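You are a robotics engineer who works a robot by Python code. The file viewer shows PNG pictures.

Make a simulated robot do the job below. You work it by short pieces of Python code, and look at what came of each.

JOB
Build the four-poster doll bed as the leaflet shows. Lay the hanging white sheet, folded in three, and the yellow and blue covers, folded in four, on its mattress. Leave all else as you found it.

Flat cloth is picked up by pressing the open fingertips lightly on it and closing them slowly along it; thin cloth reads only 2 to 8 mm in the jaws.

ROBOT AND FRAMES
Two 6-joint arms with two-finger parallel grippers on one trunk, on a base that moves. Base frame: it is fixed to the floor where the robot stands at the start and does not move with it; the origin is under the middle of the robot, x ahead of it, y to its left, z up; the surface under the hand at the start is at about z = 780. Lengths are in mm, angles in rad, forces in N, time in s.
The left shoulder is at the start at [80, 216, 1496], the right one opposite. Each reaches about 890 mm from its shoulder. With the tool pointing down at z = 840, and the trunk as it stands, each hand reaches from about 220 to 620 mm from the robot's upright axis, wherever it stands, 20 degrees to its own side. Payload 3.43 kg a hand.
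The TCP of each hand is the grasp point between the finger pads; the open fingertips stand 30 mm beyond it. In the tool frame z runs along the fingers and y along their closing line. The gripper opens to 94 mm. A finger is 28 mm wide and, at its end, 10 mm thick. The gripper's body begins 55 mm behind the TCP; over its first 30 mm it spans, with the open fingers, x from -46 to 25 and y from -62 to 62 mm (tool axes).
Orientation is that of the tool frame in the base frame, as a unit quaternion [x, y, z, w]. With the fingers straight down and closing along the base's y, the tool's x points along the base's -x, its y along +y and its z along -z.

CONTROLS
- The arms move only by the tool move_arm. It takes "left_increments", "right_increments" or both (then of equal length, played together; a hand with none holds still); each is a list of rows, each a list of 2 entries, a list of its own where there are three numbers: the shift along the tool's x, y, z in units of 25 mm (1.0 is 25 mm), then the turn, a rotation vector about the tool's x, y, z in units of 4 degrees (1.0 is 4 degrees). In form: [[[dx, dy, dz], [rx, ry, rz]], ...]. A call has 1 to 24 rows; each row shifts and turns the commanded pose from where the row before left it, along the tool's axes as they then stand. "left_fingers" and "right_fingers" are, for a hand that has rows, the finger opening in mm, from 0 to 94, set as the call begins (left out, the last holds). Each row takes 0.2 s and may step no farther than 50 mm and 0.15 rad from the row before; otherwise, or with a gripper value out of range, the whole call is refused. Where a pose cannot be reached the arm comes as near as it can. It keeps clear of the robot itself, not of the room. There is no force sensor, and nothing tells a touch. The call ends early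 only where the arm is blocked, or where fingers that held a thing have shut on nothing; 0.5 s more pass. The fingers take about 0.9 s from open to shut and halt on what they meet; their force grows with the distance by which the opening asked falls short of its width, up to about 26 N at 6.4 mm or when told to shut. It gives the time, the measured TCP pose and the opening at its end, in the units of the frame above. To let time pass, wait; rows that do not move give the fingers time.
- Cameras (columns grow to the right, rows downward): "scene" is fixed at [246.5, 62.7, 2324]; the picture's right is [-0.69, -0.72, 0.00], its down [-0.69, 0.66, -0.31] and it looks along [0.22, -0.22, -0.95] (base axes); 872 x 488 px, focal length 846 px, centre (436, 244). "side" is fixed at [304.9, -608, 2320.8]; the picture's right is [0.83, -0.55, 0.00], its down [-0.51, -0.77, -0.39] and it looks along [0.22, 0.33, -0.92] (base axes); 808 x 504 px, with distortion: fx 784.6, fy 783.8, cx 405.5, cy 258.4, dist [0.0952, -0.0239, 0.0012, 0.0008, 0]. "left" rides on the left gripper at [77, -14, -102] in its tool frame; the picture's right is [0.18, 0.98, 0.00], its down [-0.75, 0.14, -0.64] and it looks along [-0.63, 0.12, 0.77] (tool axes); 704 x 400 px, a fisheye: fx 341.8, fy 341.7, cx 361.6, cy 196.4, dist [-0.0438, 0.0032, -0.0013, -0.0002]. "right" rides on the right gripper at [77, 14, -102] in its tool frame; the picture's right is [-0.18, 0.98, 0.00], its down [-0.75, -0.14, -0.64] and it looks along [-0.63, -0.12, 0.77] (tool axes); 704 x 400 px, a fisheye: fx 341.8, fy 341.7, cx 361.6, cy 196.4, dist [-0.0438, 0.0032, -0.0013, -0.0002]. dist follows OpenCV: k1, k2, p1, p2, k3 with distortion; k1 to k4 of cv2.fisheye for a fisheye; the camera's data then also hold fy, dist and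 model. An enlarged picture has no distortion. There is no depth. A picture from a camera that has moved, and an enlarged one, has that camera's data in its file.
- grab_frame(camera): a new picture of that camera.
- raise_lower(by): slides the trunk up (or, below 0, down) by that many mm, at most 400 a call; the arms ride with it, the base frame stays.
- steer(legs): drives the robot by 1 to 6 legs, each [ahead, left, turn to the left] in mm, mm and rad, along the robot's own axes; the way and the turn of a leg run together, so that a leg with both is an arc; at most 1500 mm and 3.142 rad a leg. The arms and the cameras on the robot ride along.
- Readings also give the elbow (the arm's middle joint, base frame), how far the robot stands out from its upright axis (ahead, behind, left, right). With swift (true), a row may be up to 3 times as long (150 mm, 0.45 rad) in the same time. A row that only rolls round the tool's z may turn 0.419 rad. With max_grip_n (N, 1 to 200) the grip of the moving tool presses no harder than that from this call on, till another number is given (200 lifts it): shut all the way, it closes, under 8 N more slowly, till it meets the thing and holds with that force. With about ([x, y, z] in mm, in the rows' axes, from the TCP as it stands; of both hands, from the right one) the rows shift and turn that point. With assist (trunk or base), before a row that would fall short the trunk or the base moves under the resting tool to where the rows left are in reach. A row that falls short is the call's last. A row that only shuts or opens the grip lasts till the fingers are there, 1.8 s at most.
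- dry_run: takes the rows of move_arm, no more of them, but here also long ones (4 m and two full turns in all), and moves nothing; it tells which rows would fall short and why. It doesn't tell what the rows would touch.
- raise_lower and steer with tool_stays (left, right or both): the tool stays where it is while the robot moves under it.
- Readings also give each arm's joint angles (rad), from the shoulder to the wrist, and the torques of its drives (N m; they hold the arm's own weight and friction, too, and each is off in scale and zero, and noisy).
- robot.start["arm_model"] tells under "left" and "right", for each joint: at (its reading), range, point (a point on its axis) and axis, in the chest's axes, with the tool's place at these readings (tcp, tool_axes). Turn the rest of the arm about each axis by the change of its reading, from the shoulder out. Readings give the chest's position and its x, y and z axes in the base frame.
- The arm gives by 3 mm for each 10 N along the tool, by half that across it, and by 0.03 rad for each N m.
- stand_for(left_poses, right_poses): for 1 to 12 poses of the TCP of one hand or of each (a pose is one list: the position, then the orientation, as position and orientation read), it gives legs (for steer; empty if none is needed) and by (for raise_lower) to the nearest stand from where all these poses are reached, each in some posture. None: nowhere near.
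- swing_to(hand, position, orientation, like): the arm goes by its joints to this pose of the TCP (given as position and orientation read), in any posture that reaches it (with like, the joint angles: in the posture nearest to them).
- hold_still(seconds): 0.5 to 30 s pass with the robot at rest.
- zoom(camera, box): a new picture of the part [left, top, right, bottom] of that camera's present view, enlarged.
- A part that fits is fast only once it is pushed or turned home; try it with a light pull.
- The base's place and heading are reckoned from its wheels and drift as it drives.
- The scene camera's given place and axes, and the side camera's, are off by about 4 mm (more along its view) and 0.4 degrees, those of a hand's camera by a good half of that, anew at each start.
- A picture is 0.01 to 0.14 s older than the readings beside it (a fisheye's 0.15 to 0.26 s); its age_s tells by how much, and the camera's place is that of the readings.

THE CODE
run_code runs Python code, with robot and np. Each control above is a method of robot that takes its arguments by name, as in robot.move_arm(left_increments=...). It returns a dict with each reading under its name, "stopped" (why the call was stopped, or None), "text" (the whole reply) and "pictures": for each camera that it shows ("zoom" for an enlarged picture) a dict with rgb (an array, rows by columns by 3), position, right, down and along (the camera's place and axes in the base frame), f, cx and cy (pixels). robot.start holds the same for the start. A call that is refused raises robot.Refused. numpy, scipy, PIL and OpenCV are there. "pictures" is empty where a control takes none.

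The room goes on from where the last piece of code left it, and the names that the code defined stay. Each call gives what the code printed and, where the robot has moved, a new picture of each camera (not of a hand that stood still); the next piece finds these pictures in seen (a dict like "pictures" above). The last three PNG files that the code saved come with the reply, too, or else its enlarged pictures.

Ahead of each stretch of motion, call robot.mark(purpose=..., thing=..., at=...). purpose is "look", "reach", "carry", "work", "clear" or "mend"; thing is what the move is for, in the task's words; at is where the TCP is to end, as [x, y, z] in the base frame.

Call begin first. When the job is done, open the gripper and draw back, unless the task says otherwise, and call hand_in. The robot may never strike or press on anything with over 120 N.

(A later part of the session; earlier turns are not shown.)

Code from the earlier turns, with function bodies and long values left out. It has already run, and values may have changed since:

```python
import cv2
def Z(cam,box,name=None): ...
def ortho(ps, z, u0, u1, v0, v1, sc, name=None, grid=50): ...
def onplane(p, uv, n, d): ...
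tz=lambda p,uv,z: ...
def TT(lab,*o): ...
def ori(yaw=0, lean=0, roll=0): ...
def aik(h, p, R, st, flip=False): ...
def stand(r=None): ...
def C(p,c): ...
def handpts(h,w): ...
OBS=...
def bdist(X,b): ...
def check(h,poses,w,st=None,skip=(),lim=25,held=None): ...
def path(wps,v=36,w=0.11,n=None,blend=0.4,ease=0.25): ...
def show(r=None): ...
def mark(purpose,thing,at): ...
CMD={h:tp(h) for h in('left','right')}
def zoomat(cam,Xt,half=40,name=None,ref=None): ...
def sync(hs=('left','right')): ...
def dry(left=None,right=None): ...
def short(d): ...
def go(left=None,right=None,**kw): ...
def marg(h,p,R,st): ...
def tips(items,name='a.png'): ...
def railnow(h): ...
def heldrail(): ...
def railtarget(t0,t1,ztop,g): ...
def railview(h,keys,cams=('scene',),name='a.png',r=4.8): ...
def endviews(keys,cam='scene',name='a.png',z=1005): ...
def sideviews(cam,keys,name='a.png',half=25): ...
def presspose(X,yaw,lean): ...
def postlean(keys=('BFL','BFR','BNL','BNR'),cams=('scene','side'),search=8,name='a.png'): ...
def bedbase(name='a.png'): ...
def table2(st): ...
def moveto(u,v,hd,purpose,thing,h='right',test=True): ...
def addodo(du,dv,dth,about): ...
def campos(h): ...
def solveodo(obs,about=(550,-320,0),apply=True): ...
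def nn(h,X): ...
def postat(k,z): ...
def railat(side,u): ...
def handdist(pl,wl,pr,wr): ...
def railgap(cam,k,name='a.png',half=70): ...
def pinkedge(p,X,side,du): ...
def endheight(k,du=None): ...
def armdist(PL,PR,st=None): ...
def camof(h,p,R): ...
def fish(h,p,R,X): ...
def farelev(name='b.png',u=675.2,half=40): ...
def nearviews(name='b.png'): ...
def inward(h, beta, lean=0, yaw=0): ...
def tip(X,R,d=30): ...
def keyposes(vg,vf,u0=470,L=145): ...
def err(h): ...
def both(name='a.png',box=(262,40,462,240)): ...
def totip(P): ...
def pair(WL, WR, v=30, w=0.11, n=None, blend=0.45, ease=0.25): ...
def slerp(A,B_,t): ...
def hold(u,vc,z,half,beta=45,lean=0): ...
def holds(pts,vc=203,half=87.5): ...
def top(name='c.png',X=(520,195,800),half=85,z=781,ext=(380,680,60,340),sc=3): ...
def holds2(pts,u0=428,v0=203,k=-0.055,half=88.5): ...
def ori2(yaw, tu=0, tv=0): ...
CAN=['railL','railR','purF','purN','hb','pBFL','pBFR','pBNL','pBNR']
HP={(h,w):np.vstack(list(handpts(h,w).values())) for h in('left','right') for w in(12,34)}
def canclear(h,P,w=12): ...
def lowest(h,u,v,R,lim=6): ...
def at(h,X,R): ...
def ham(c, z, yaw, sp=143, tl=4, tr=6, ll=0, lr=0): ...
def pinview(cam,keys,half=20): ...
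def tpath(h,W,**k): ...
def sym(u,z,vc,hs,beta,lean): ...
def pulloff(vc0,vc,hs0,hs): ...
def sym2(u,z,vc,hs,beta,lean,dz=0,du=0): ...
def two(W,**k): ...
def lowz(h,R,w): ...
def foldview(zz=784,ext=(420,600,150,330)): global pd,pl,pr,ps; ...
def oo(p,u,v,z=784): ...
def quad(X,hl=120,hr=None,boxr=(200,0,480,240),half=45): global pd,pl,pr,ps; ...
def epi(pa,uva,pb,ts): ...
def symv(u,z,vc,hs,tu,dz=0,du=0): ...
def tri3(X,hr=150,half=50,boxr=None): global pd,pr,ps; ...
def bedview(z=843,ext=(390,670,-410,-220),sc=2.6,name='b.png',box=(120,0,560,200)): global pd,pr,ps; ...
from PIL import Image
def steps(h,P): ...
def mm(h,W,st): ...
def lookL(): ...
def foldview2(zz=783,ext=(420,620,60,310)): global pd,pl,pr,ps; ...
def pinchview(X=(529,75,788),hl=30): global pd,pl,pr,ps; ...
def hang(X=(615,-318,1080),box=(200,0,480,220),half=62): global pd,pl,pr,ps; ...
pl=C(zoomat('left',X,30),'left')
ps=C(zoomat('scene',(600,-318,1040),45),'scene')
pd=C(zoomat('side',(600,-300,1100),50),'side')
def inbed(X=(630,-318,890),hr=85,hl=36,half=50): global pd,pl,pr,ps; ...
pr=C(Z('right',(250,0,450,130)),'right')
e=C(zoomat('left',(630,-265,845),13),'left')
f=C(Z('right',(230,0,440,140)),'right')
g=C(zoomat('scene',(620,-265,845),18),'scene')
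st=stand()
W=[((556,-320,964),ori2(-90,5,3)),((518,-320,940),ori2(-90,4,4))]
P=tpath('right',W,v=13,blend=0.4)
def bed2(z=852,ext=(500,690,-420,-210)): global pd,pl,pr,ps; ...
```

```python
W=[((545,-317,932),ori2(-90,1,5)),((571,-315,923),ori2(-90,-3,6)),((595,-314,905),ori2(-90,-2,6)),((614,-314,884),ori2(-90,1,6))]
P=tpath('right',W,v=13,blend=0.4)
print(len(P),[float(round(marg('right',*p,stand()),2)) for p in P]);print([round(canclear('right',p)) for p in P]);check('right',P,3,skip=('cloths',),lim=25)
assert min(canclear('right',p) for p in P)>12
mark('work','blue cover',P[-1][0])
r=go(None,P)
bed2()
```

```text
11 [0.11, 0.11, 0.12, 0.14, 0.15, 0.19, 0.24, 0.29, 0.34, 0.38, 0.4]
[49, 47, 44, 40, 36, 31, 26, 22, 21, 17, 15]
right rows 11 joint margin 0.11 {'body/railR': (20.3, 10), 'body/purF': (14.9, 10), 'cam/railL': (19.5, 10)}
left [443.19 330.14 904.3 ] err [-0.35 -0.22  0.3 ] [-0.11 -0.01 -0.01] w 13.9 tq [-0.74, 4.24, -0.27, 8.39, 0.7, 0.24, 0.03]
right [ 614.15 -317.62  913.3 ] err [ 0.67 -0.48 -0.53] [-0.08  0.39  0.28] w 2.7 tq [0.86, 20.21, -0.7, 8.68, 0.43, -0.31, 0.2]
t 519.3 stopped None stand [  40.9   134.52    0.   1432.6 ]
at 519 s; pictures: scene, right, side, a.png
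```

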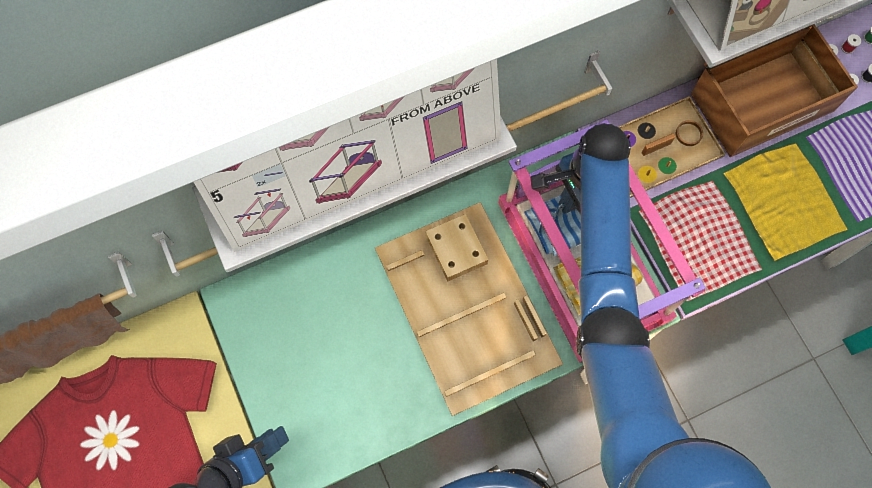

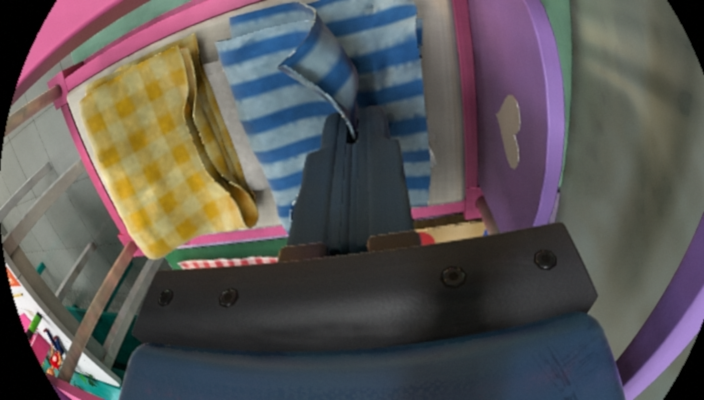

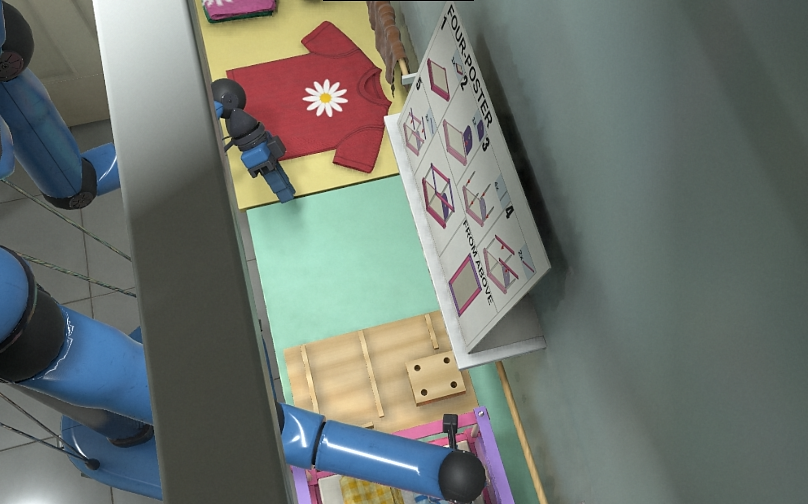

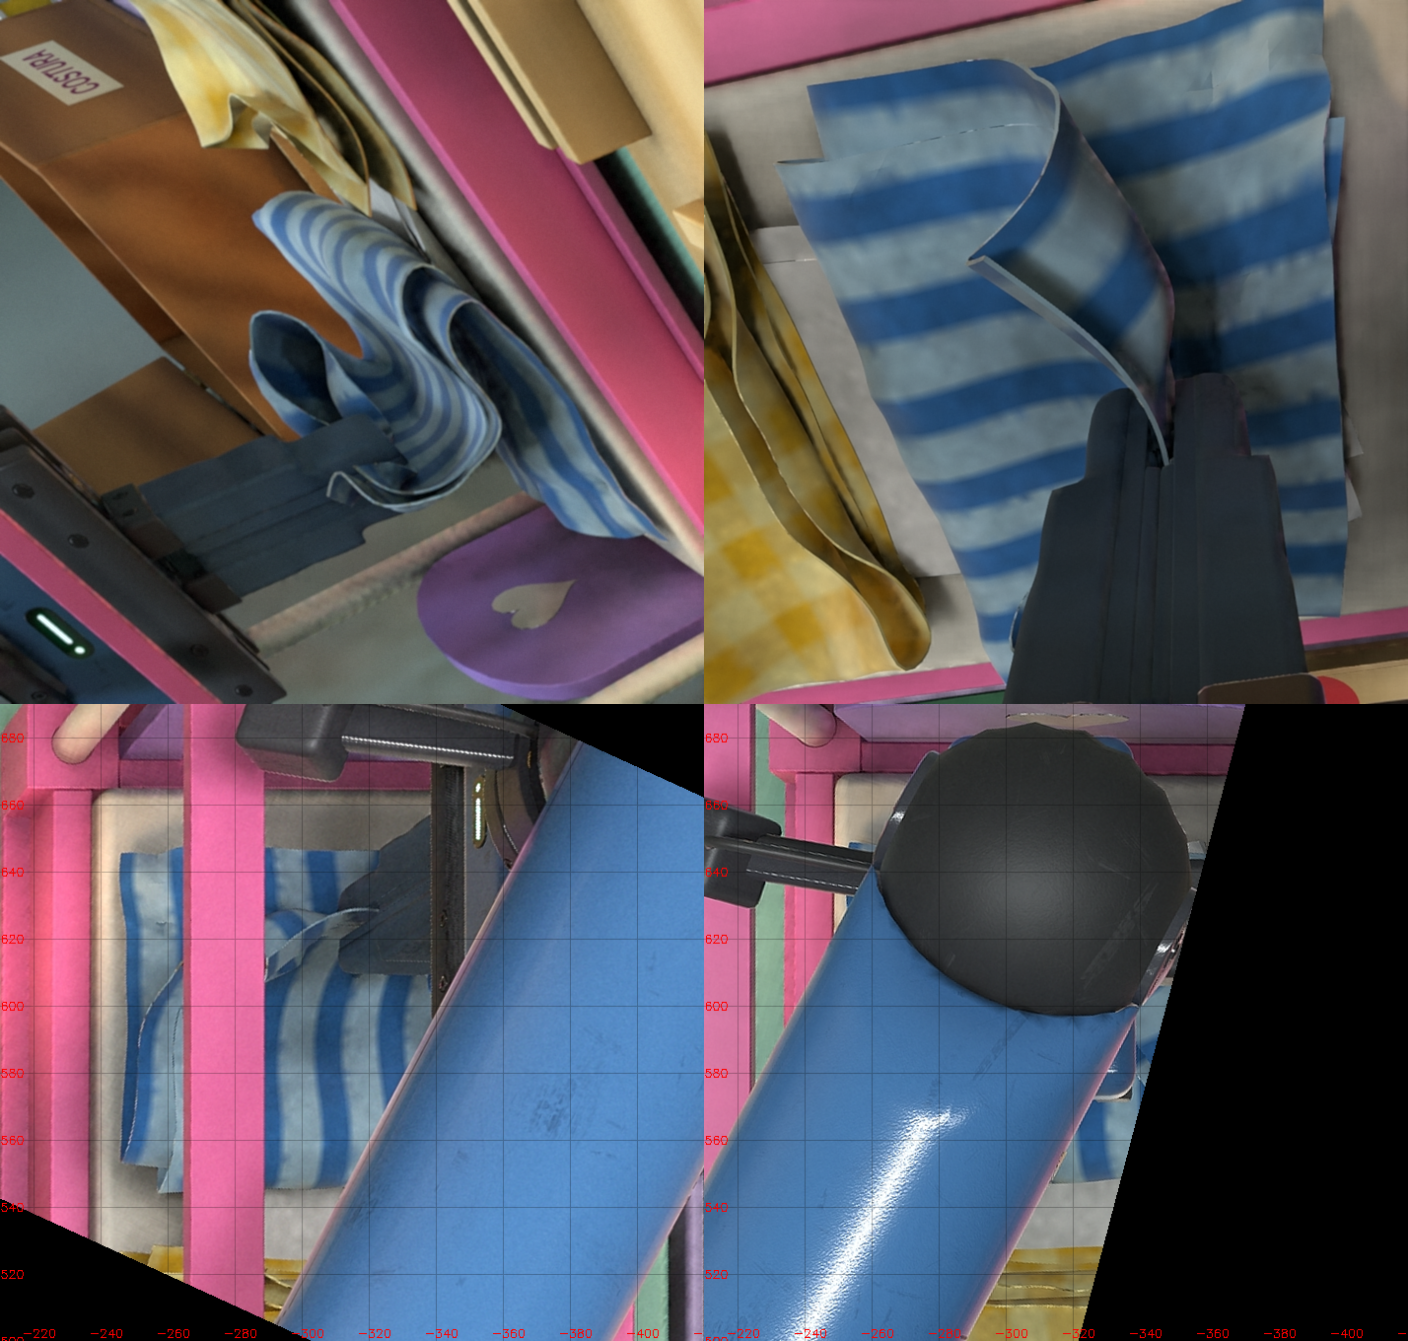

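```python
W=[((626,-314,883),ori2(-90,8,6)),((648,-314,882),ori2(-90,23,6))]
P=tpath('right',W,v=9,w=0.09,blend=0.4)
print(len(P),[round(canclear('right',p,34)) for p in P]);check('right',P,28,skip=('cloths',),lim=25)
assert min(canclear('right',p,34) for p in P)>12
mark('clear','blue cover',P[-1][0])
r=go(None,P,rf=28)
bed2()
```

```text
6 [15, 16, 17, 16, 14, 12]
right rows 6 joint margin 0.42 {'body/railR': (19.9, 5), 'cam/railL': (12.1, 5), 'body/purF': (15.3, 0), 'finger/hb': (13.7, 5)}
left [442.96 330.17 904.5 ] err [-0.57 -0.19  0.5 ] [0. 0. 0.] w 13.9 tq [-0.9, 4.14, -0.18, 8.3, 0.71, 0.2, 0.0]
right [ 636.66 -316.82  909.  ] err [ 0.38  0.07 -0.46] [0.16 0.08 0.26] w 27.6 tq [1.11, 18.06, -0.75, 9.07, 0.79, 0.35, 0.17]
t 520.7 stopped None stand [  40.62  134.42    0.   1432.6 ]
at 521 s; pictures: scene, right, side, a.png
```

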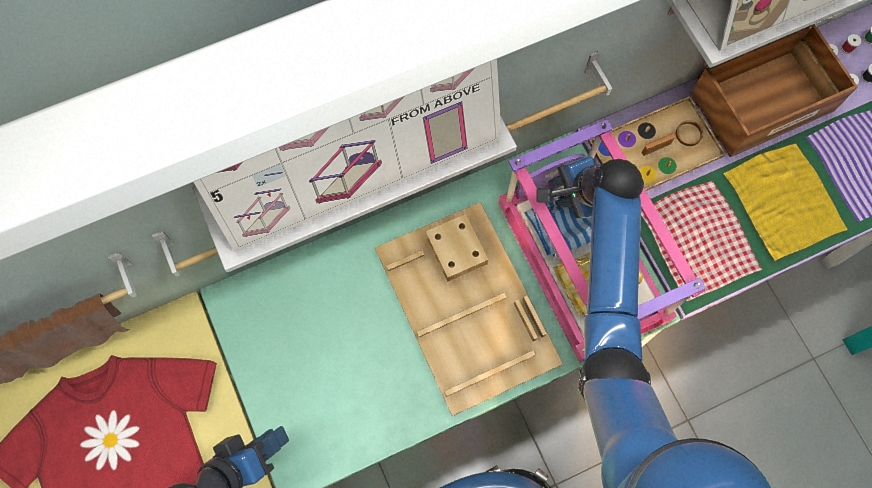

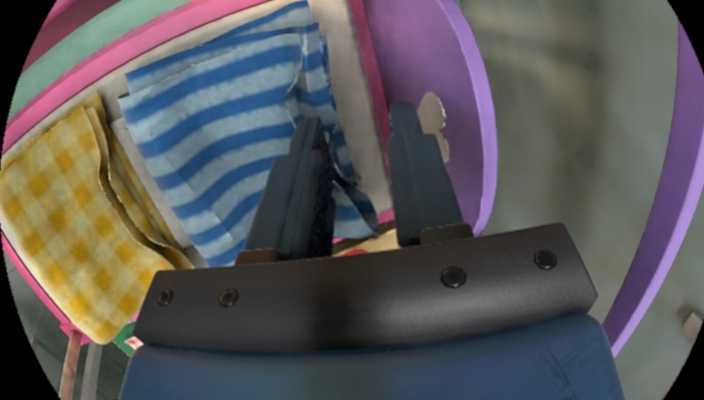

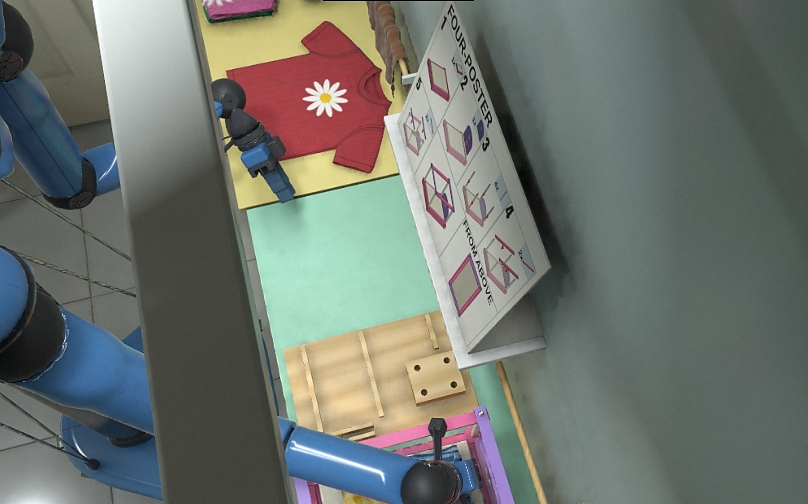

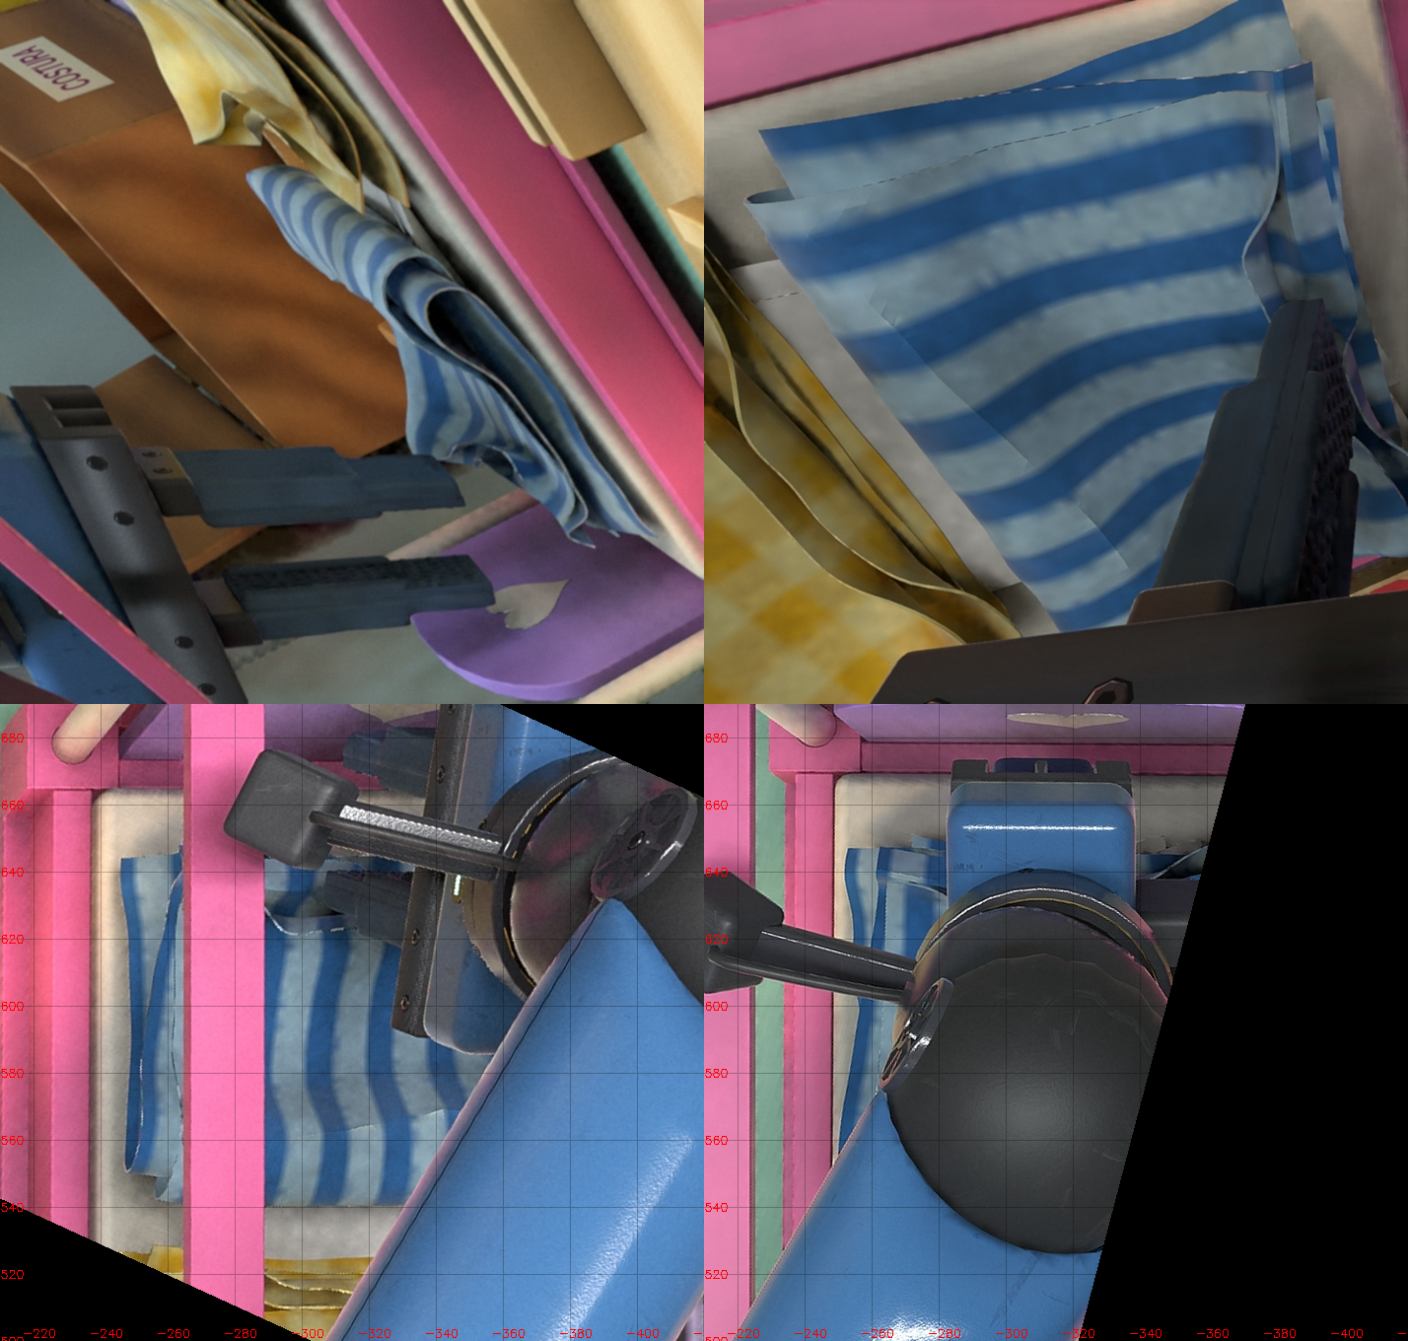

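```python
e=C(zoomat('left',(605,-320,862),19),'left');f=C(Z('right',(230,90,430,280)),'right');g=C(zoomat('side',(620,-350,860),24),'side');h=C(zoomat('left',(480,-320,858),22),'left')
W=Image.new('RGB',(1540,1420));W.paste(Image.fromarray(e['rgb']),(0,0));W.paste(Image.fromarray(f['rgb']),(720,0));W.paste(Image.fromarray(h['rgb']),(0,710));W.paste(Image.fromarray(g['rgb']),(720,710));W.save('a.png')
```

```text
at 521 s; pictures: a.png
```

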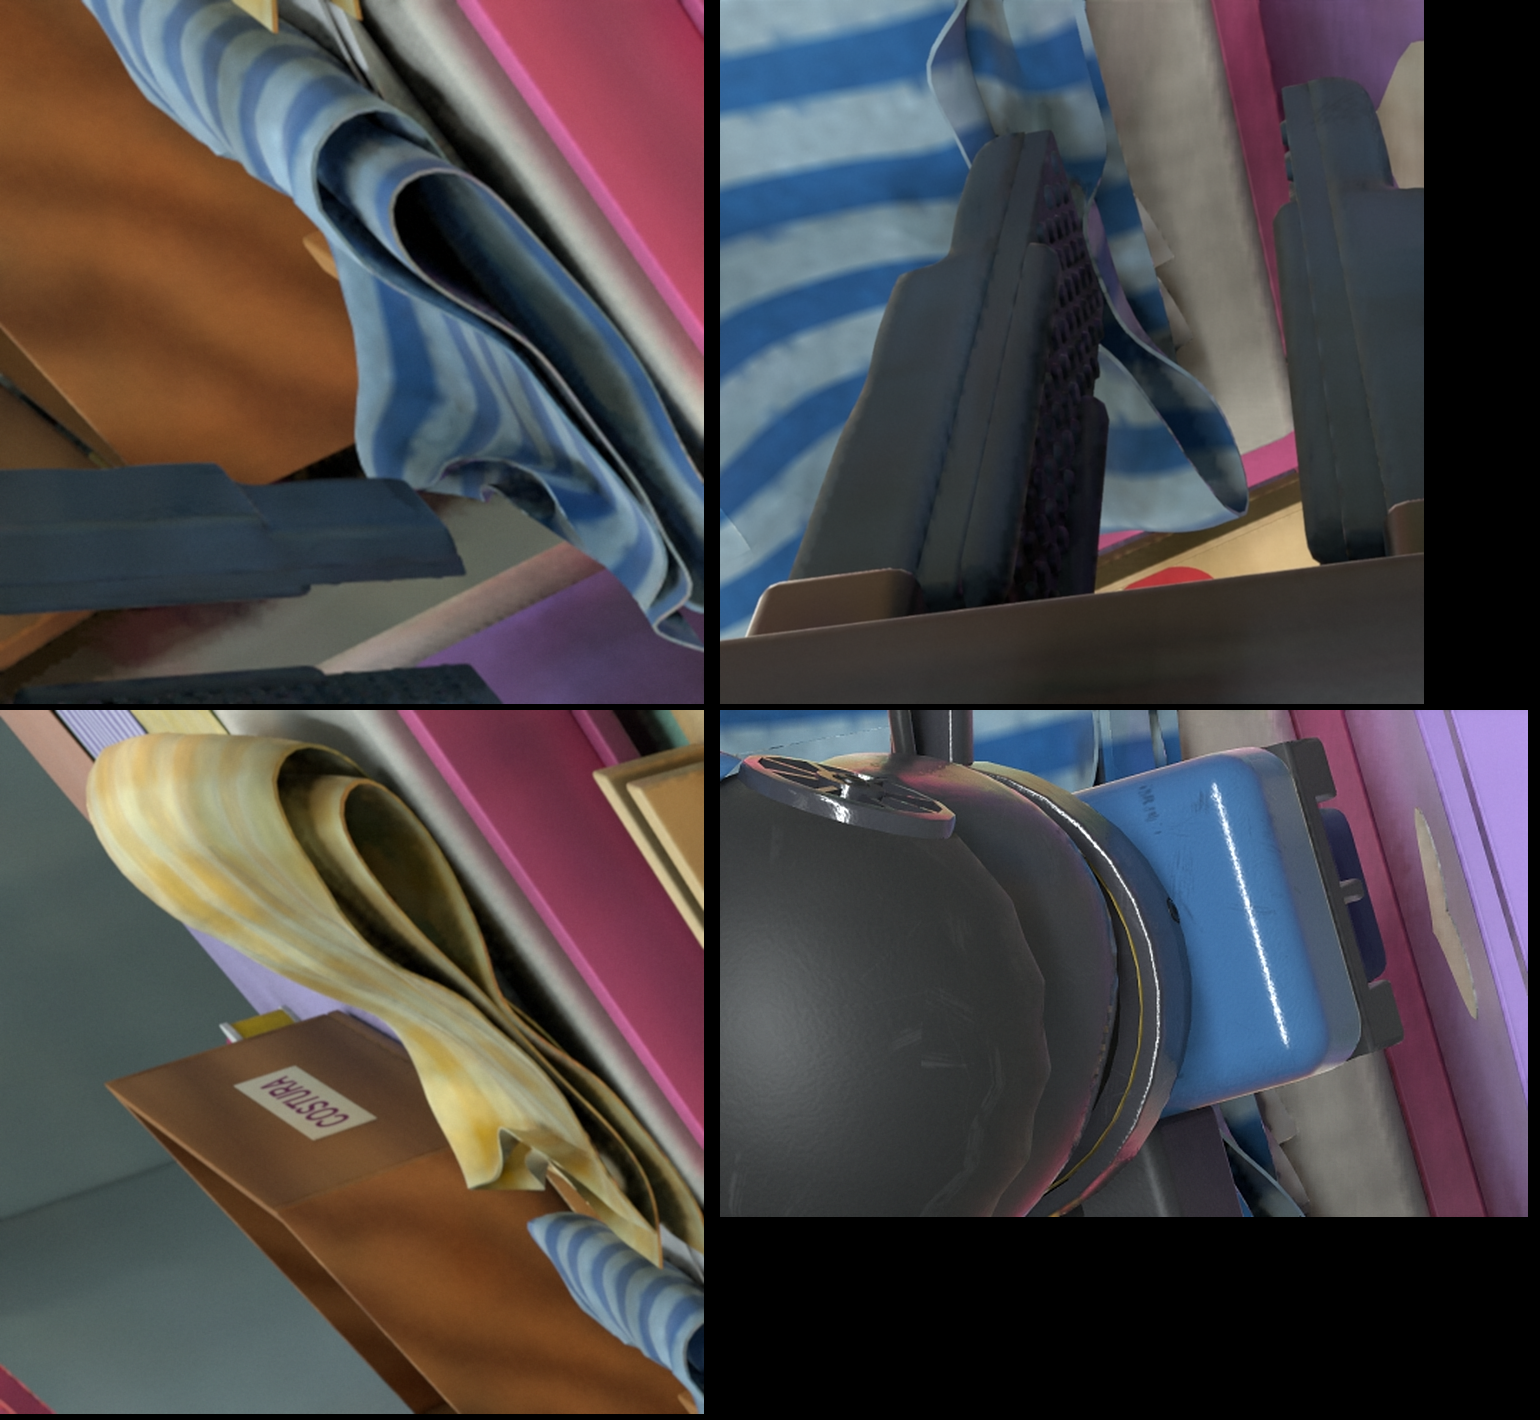

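```python
for v in(-340,-360,-378):
    print(v,'blue end',onplane(e,(362,455),[0,1,0],v)[0],'blue crease',onplane(e,(150,95),[0,1,0],v)[0],'yel crease',onplane(h,(130,175),[0,1,0],v)[0],onplane(h,(88,95),[0,1,0],v)[0],'yel end',onplane(h,(470,478),[0,1,0],v)[0])
for v in(-252,-262):
    print(v,'blue loop top',onplane(e,(322,215),[0,1,0],v)[0],'bottom',onplane(e,(430,135),[0,1,0],v)[0],'yel loop top',onplane(h,(300,155),[0,1,0],v)[0],'bottom',onplane(h,(400,85),[0,1,0],v)[0])
```

```text
-340 blue end [ 622.6 -340.   872.8] blue crease [ 557.19 -340.    860.52] yel crease [ 451.62 -340.    881.16] [ 437.72 -340.    876.57] yel end [ 523.67 -340.    864.29]
-360 blue end [ 630.44 -360.    870.44] blue crease [ 563.21 -360.    857.82] yel crease [ 454.71 -360.    879.04] [ 440.42 -360.    874.32] yel end [ 528.76 -360.    861.7 ]
-378 blue end [ 637.48 -378.    868.32] blue crease [ 568.62 -378.    855.4 ] yel crease [ 457.49 -378.    877.12] [ 442.86 -378.    872.29] yel end [ 533.34 -378.    859.37]
-252 blue loop top [ 554.11 -252.    862.67] bottom [ 549.87 -252.    839.83] yel loop top [ 441.79 -252.    859.95] bottom [ 435.65 -252.    832.97]
-262 blue loop top [ 557.48 -262.    861.16] bottom [ 553.18 -262.    837.97] yel loop top [ 443.39 -262.    858.4 ] bottom [ 437.16 -262.    831.  ]
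at 521 s; pictures: none, as the robot has not moved
```

```python
st=stand()
for w in(56,70):
    HP['right',w]=np.vstack(list(handpts('right',w).values()))
def cc(P,w):
    X=HP['right',w]@P[1].T+P[0];d=min(bdist(X,OBS[o]).min() for o in CAN)
    s=aik('right',P[0],P[1],st)
    if s is None: return -99
    F=np.linspace(P[0]-205*P[1][:,2],s['elbow'],16)
    return min(d,min((bdist(F,OBS[o])-np.linspace(43,55,16)).min() for o in CAN))
for name,X in(('blue end',(622,-322,852)),('blue crease',(558,-322,848)),('yellow crease',(440,-322,843))):
    res=[]
    for yaw in(0,-10,-20,-30):
        for tu in(-30,-25,-20,-15,-10,-5,0,5,10,15):
            for tv in(0,4):
                P=tip(X,ori2(yaw,tu,tv));m=marg('right',*P,st)
                if m>0.06: res.append((round(cc(P,56)),yaw,tu,tv,float(round(m,2))))
    print(name,sorted(res,reverse=True)[:14])
```

```text
blue end [(22, 0, 15, 0, 0.61), (22, 0, 10, 0, 0.53), (19, 0, 5, 0, 0.42), (19, -10, 15, 0, 0.61), (19, -10, 10, 0, 0.53), (16, -10, 5, 0, 0.42), (14, -20, 15, 0, 0.61), (13, 0, 15, 4, 0.57), (13, 0, 10, 4, 0.48), (13, 0, 5, 4, 0.36), (10, -10, 15, 4, 0.57), (10, -20, 10, 0, 0.53), (9, -10, 10, 4, 0.48), (9, -10, 5, 4, 0.36)]
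blue crease [(22, 0, 10, 0, 0.53), (22, 0, 5, 0, 0.47), (22, 0, 0, 0, 0.43), (22, 0, -5, 0, 0.39), (22, 0, -10, 0, 0.37), (22, 0, -15, 0, 0.24), (21, 0, 15, 0, 0.59), (21, -10, -15, 0, 0.24), (20, -10, -10, 0, 0.37), (19, -10, 15, 0, 0.59), (19, -10, 10, 0, 0.53), (19, -10, 5, 0, 0.47), (19, -10, 0, 0, 0.43), (19, -10, -5, 0, 0.39)]
yellow crease [(26, 0, -30, 0, 0.09), (25, -10, -30, 0, 0.09), (24, -10, -25, 0, 0.11), (23, -20, -30, 4, 0.09), (22, 0, -25, 0, 0.11), (22, -10, -30, 4, 0.09), (22, -20, -25, 4, 0.1), (21, 0, -30, 4, 0.09), (20, -10, -25, 4, 0.1), (18, 0, -25, 4, 0.1), (16, -20, -20, 4, 0.12), (11, -10, -20, 4, 0.12), (11, -10, -20, 0, 0.14), (11, -20, -20, 0, 0.14)]
at 521 s; pictures: none, as the robot has not moved
```

```python
for w in(28,78):
    HP['right',w]=np.vstack(list(handpts('right',w).values()))
W1=[((632,-316,925),ori2(-89,15,5)),((612,-318,968),ori2(-62,11,2))]
P1=tpath('right',W1,v=22,w=0.13,blend=0.4)
print(len(P1),[round(cc(p,28)) for p in P1],min(marg('right',*p,st) for p in P1))
def from_(P0,W,**k): return [tip(*p) for p in path([totip(P0)]+W,**k)]
W2=[((608,-320,965),ori2(-28,9,0)),((618,-321,915),ori2(-4,10,0)),((624,-321,875),ori2(0,10,0)),((624,-321,846),ori2(0,10,0))]
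P2=from_(P1[-1],W2,v=20,w=0.13,blend=0.4)
print(len(P2),[round(cc(p,78)) for p in P2],min(marg('right',*p,st) for p in P2))
W3=[((620,-321,893),ori2(0,7,0)),((520,-321,905),ori2(0,-14,0)),((436,-321,897),ori2(0,-28,0)),((434,-321,848),ori2(0,-28,0))]
P3=from_(P2[-1],W3,v=24,w=0.13,blend=0.4)
print(len(P3),[round(cc(p,78)) for p in P3],[float(round(marg('right',*p,st),2)) for p in P3])
print(short(dry(None,P1+P2)));print(short(dry(None,P1+P2+P3)))
```

```text
7 [17, 17, 27, 30, 31, 34, 36] 0.2474045798502671
14 [15, 17, 19, 22, 19, 17, 16, 16, 16, 17, 23, 23, 23, 23] 0.2395248180037577
15 [23, 23, 23, 18, 17, 17, 17, 17, 17, 17, 18, 23, 23, 23, 24] [0.52, 0.56, 0.5, 0.39, 0.3, 0.22, 0.14, 0.08, 0.02, -0.02, -0.06, -0.04, 0.01, 0.05, 0.07]
every row is in reach
right hand would fall short: row 21, 22 (row 21: joint 5 at its end (1 is at the shoulder); short by 4.0 mm and 0.017 rad; another posture of the arm reaches the last pose; with assist the robot looks for a place from which the rows are in reach)
at 521 s; pictures: scene, side
```

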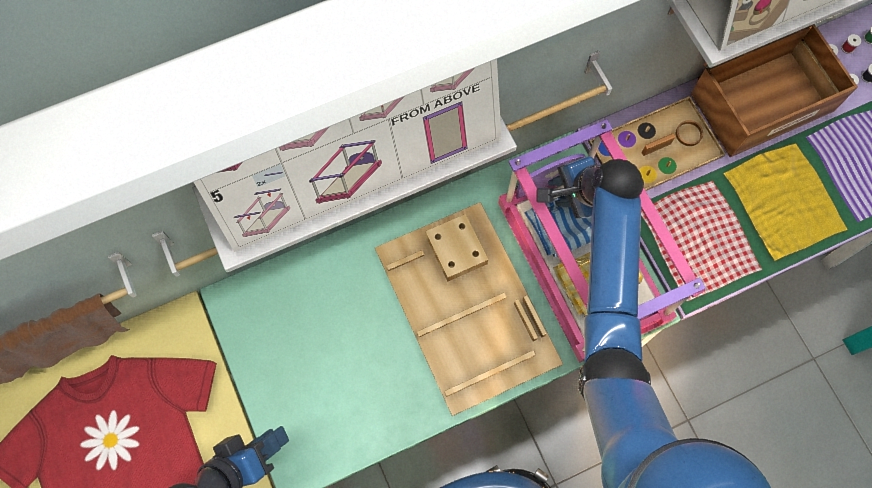

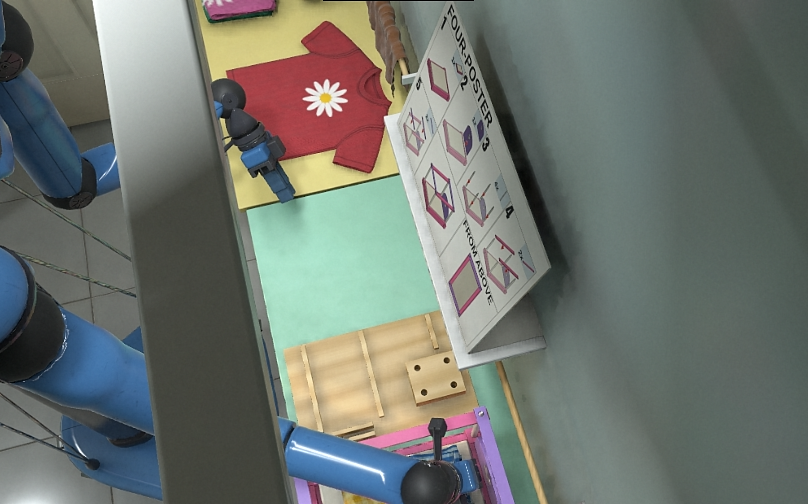

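```python
mark('work','blue cover',P2[-1][0])
r=go(None,P1,quiet=True)
r=go(None,P2,rf=78)
e=C(zoomat('left',(600,-320,862),24),'left');f=C(Z('right',(190,0,520,260)),'right')
Image.fromarray(np.hstack([e['rgb'],f['rgb']])).save('a.png')
```

```text
left [443.25 330.26 904.3 ] err [-0.28 -0.1   0.3 ] [0. 0. 0.] w 13.9 tq [-0.85, 3.97, -0.38, 8.39, 0.73, 0.2, 0.02]
right [ 619.4  -320.71  874.1 ] err [ 0.61  0.29 -1.44] [ 0.23  0.15 -0.16] w 77.7 tq [0.92, 18.6, -0.72, 8.76, 0.33, 0.06, 0.2]
t 525.6 stopped None stand [  41.03  134.46    0.   1432.6 ]
at 526 s; pictures: scene, right, side, a.png
```

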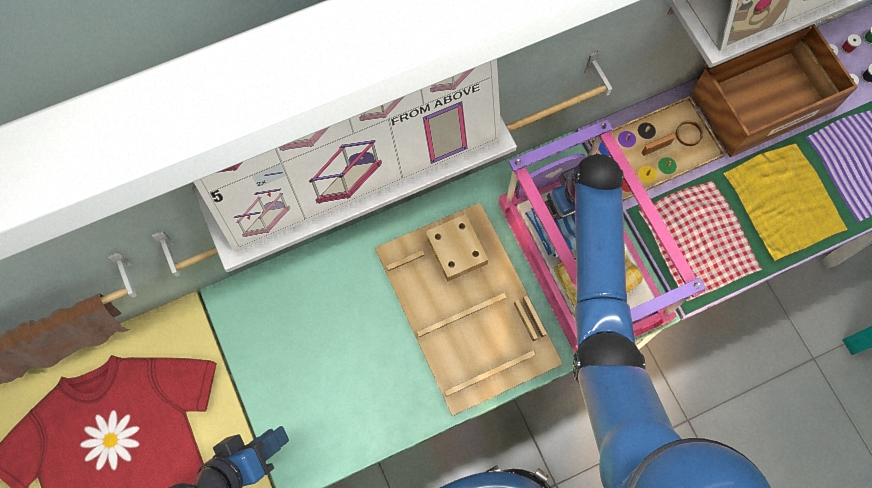

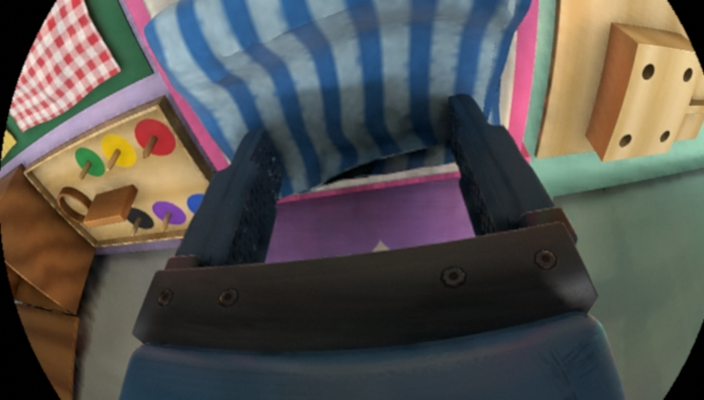

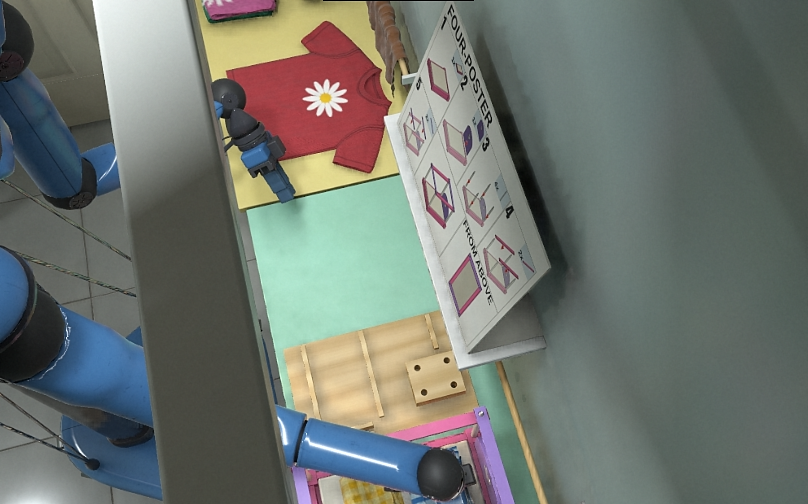

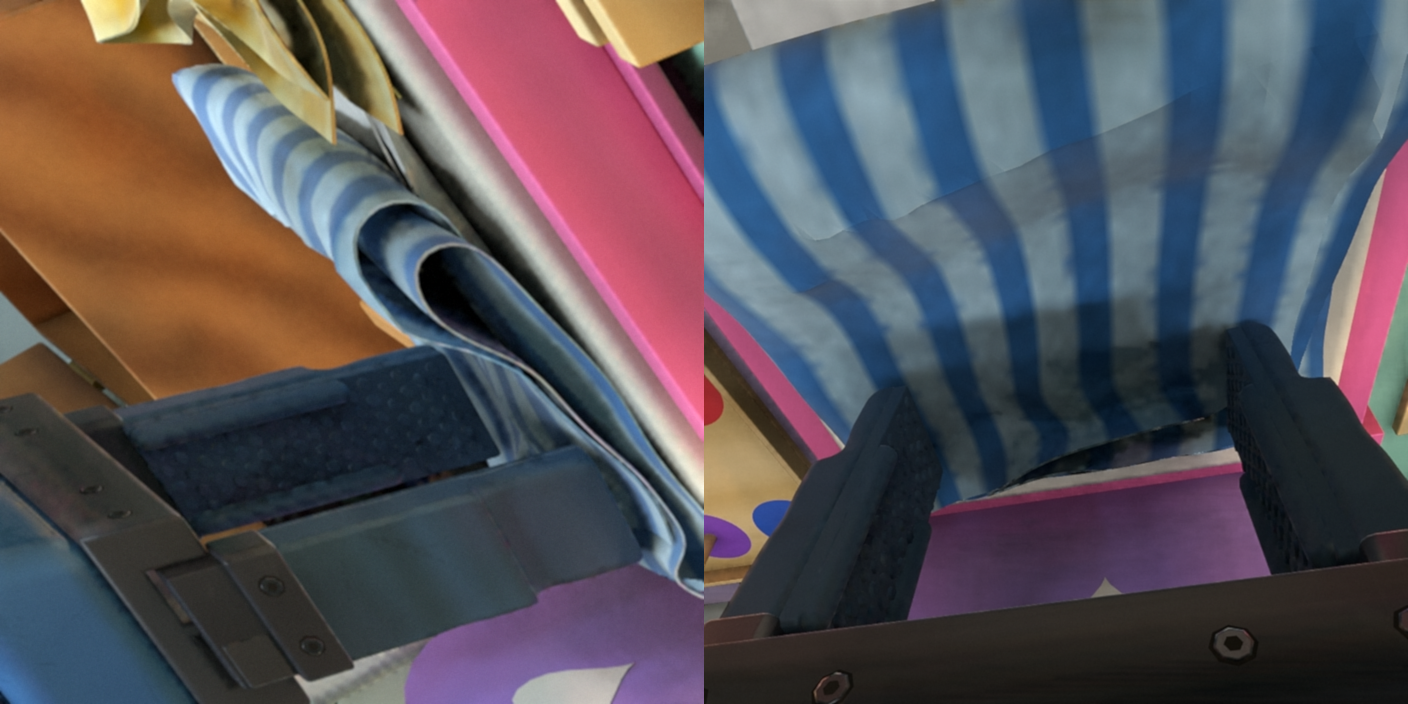

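```python
W3=[((620,-321,888),ori2(0,8,0)),((530,-321,893),ori2(0,-10,0)),((450,-321,891),ori2(0,-20,0)),((441,-321,870),ori2(0,-23,0)),((437,-321,847),ori2(0,-25,0))]
P3=tpath('right',W3,v=24,w=0.13,blend=0.4)
print(len(P3),[round(cc(p,78)) for p in P3],[float(round(marg('right',*p,st),2)) for p in P3]);print(short(dry(None,P3)))
W4=[((452,-321,892),ori2(0,-19,0)),((500,-321,960),ori2(0,5,0)),((505,-320,1045),ori2(0,28,0)),((470,-200,1085),ori2(0,42,0)),((400,-60,1050),ori(0,52))]
P4=from_(P3[-1],W4,v=30,w=0.13,blend=0.4)
print(len(P4),[round(cc(p,78)) for p in P4],[float(round(marg('right',*p,st),2)) for p in P4])
```

```text
14 [23, 23, 23, 20, 19, 19, 18, 18, 19, 19, 23, 23, 21, 20] [0.52, 0.57, 0.49, 0.39, 0.31, 0.24, 0.17, 0.11, 0.06, 0.02, 0.01, 0.04, 0.07, 0.09]
every row is in reach
22 [21, 23, 23, 17, 17, 17, 17, 22, 27, 42, 54, 63, 75, 75, 75, 74, 80, 90, 100, 109, 117, 122] [0.07, 0.05, 0.02, 0.0, 0.01, 0.03, 0.06, 0.08, 0.1, 0.14, 0.17, 0.2, 0.17, 0.09, 0.02, -0.06, -0.04, -0.05, -0.05, -0.05, -0.04, -0.03]
at 526 s; pictures: scene, side
```

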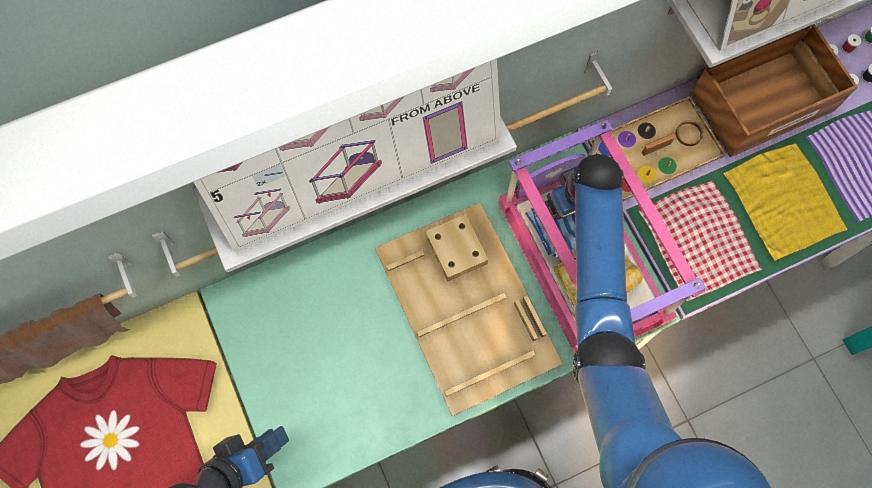

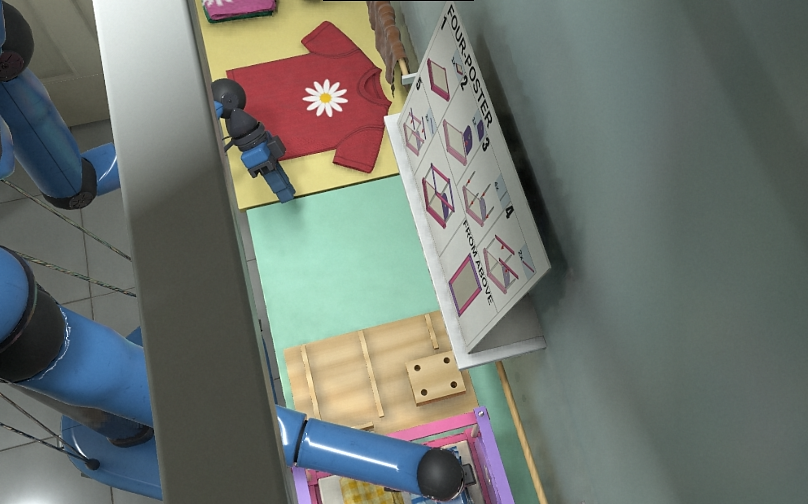

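```python
mark('work','yellow cover',P3[-1][0])
r=go(None,P3)
e=C(zoomat('left',(520,-320,858),42),'left');f=C(Z('right',(130,0,580,300)),'right')
Image.fromarray(np.hstack([e['rgb'],f['rgb']])).save('a.png')
```

```text
left [443.06 330.2  904.4 ] err [-0.47 -0.16  0.4 ] [0. 0. 0.] w 13.9 tq [-0.93, 3.96, -0.34, 8.39, 0.73, 0.23, 0.04]
right [ 450.41 -321.25  873.5 ] err [ 0.73 -0.25 -0.69] [0.18 0.18 0.34] w 77.7 tq [1.27, 15.29, -0.79, 7.66, -0.05, -0.73, 0.22]
t 528.9 stopped None stand [  40.81  134.49    0.   1432.6 ]
at 529 s; pictures: scene, right, side, a.png
```

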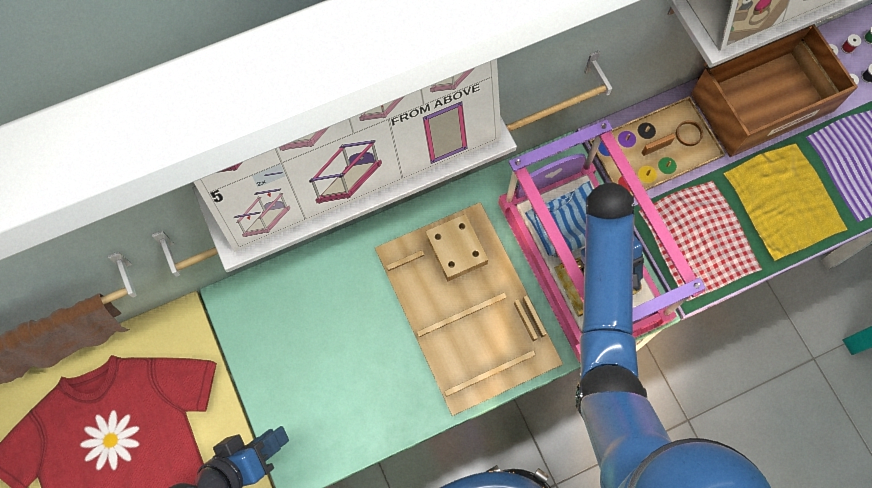

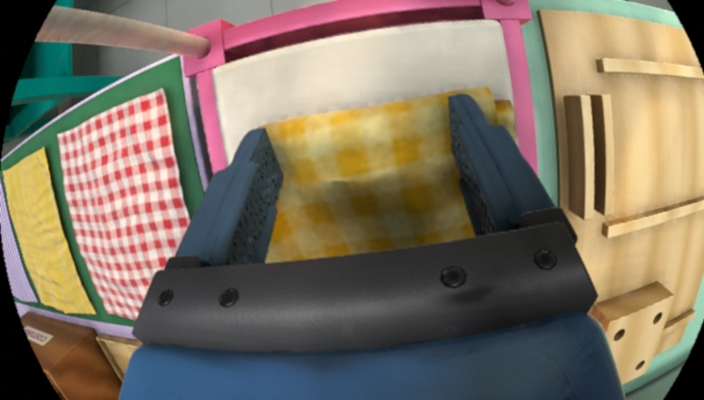

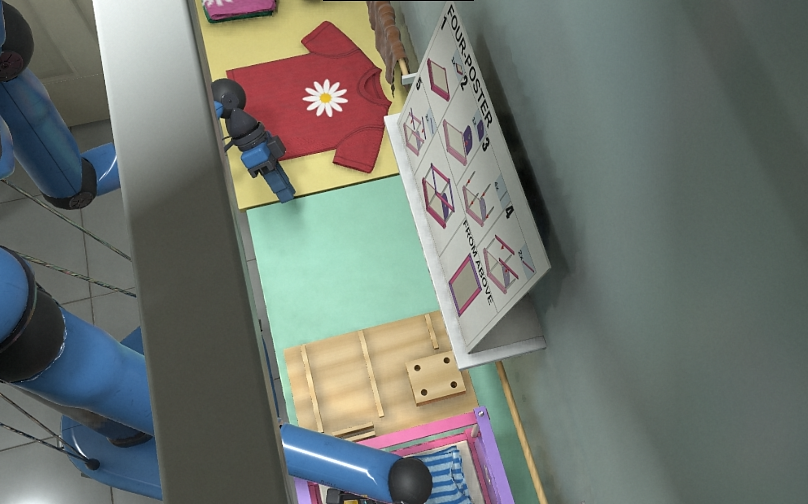

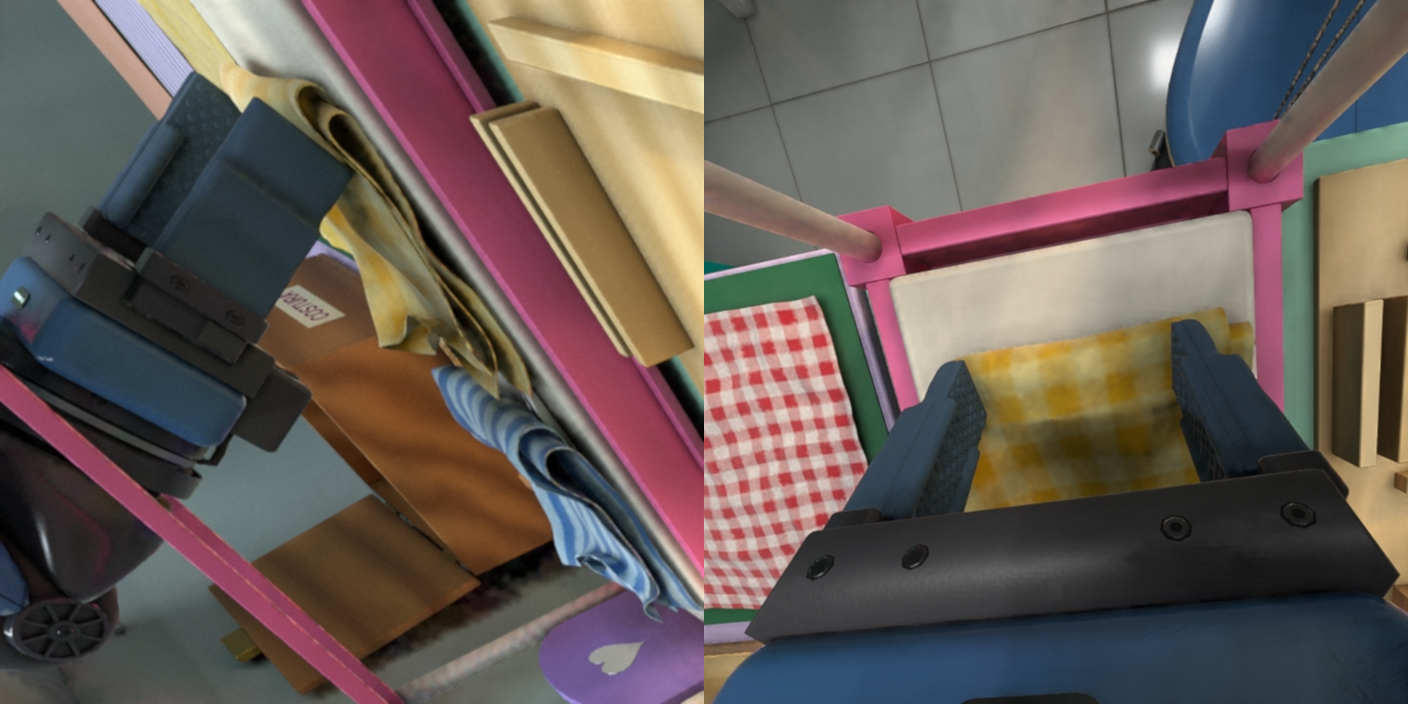

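```python
p0,R0_=CMD['right']
print([round(cc((p0+[0,0,dz],R0_),78)) for dz in(10,30,50,70)])
mark('clear','yellow cover',p0+[0,0,70])
LAST=robot.raise_lower(by=70);sync();show();st=stand()
W4=[((480,-321,975),ori2(0,-2,0)),((510,-320,1050),ori2(0,24,0)),((500,-180,1070),ori2(0,34,0)),((430,-20,1000),ori(0,45))]
P4=tpath('right',W4,v=32,w=0.13,blend=0.4)
print(len(P4),[round(cc(p,78)) for p in P4],[float(round(marg('right',*p,st),2)) for p in P4]);print(short(dry(None,P4)));print(min(armdist([CMD['left']],P4)))
e=C(zoomat('left',(530,-320,858),42),'left');f=C(Z('right',(130,0,580,300)),'right')
Image.fromarray(np.hstack([e['rgb'],f['rgb']])).save('a.png')
```

```text
[23, 23, 18, 17]
left [443.31 330.39 973.8 ] err [0. 0. 0.] [0. 0. 0.] w 13.9 tq [-0.78, 3.96, -0.15, 8.6, 0.69, 0.15, 0.09]
right [ 450.54 -321.31  943.  ] err [0. 0. 0.] [0. 0. 0.] w 77.7 tq [0.87, 15.4, -0.78, 8.01, -0.11, -0.78, 0.15]
t 530.4 stopped None stand [  40.9   134.52    0.   1503.1 ]
21 [17, 17, 17, 17, 17, 22, 27, 40, 52, 57, 66, 63, 61, 61, 70, 87, 107, 123, 136, 146, 152] [0.09, 0.09, 0.1, 0.11, 0.13, 0.15, 0.19, 0.23, 0.29, 0.33, 0.29, 0.2, 0.12, 0.07, 0.07, 0.13, 0.18, 0.21, 0.23, 0.23, 0.22]
every row is in reach
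284
at 530 s; pictures: scene, right, left, side, a.png
```

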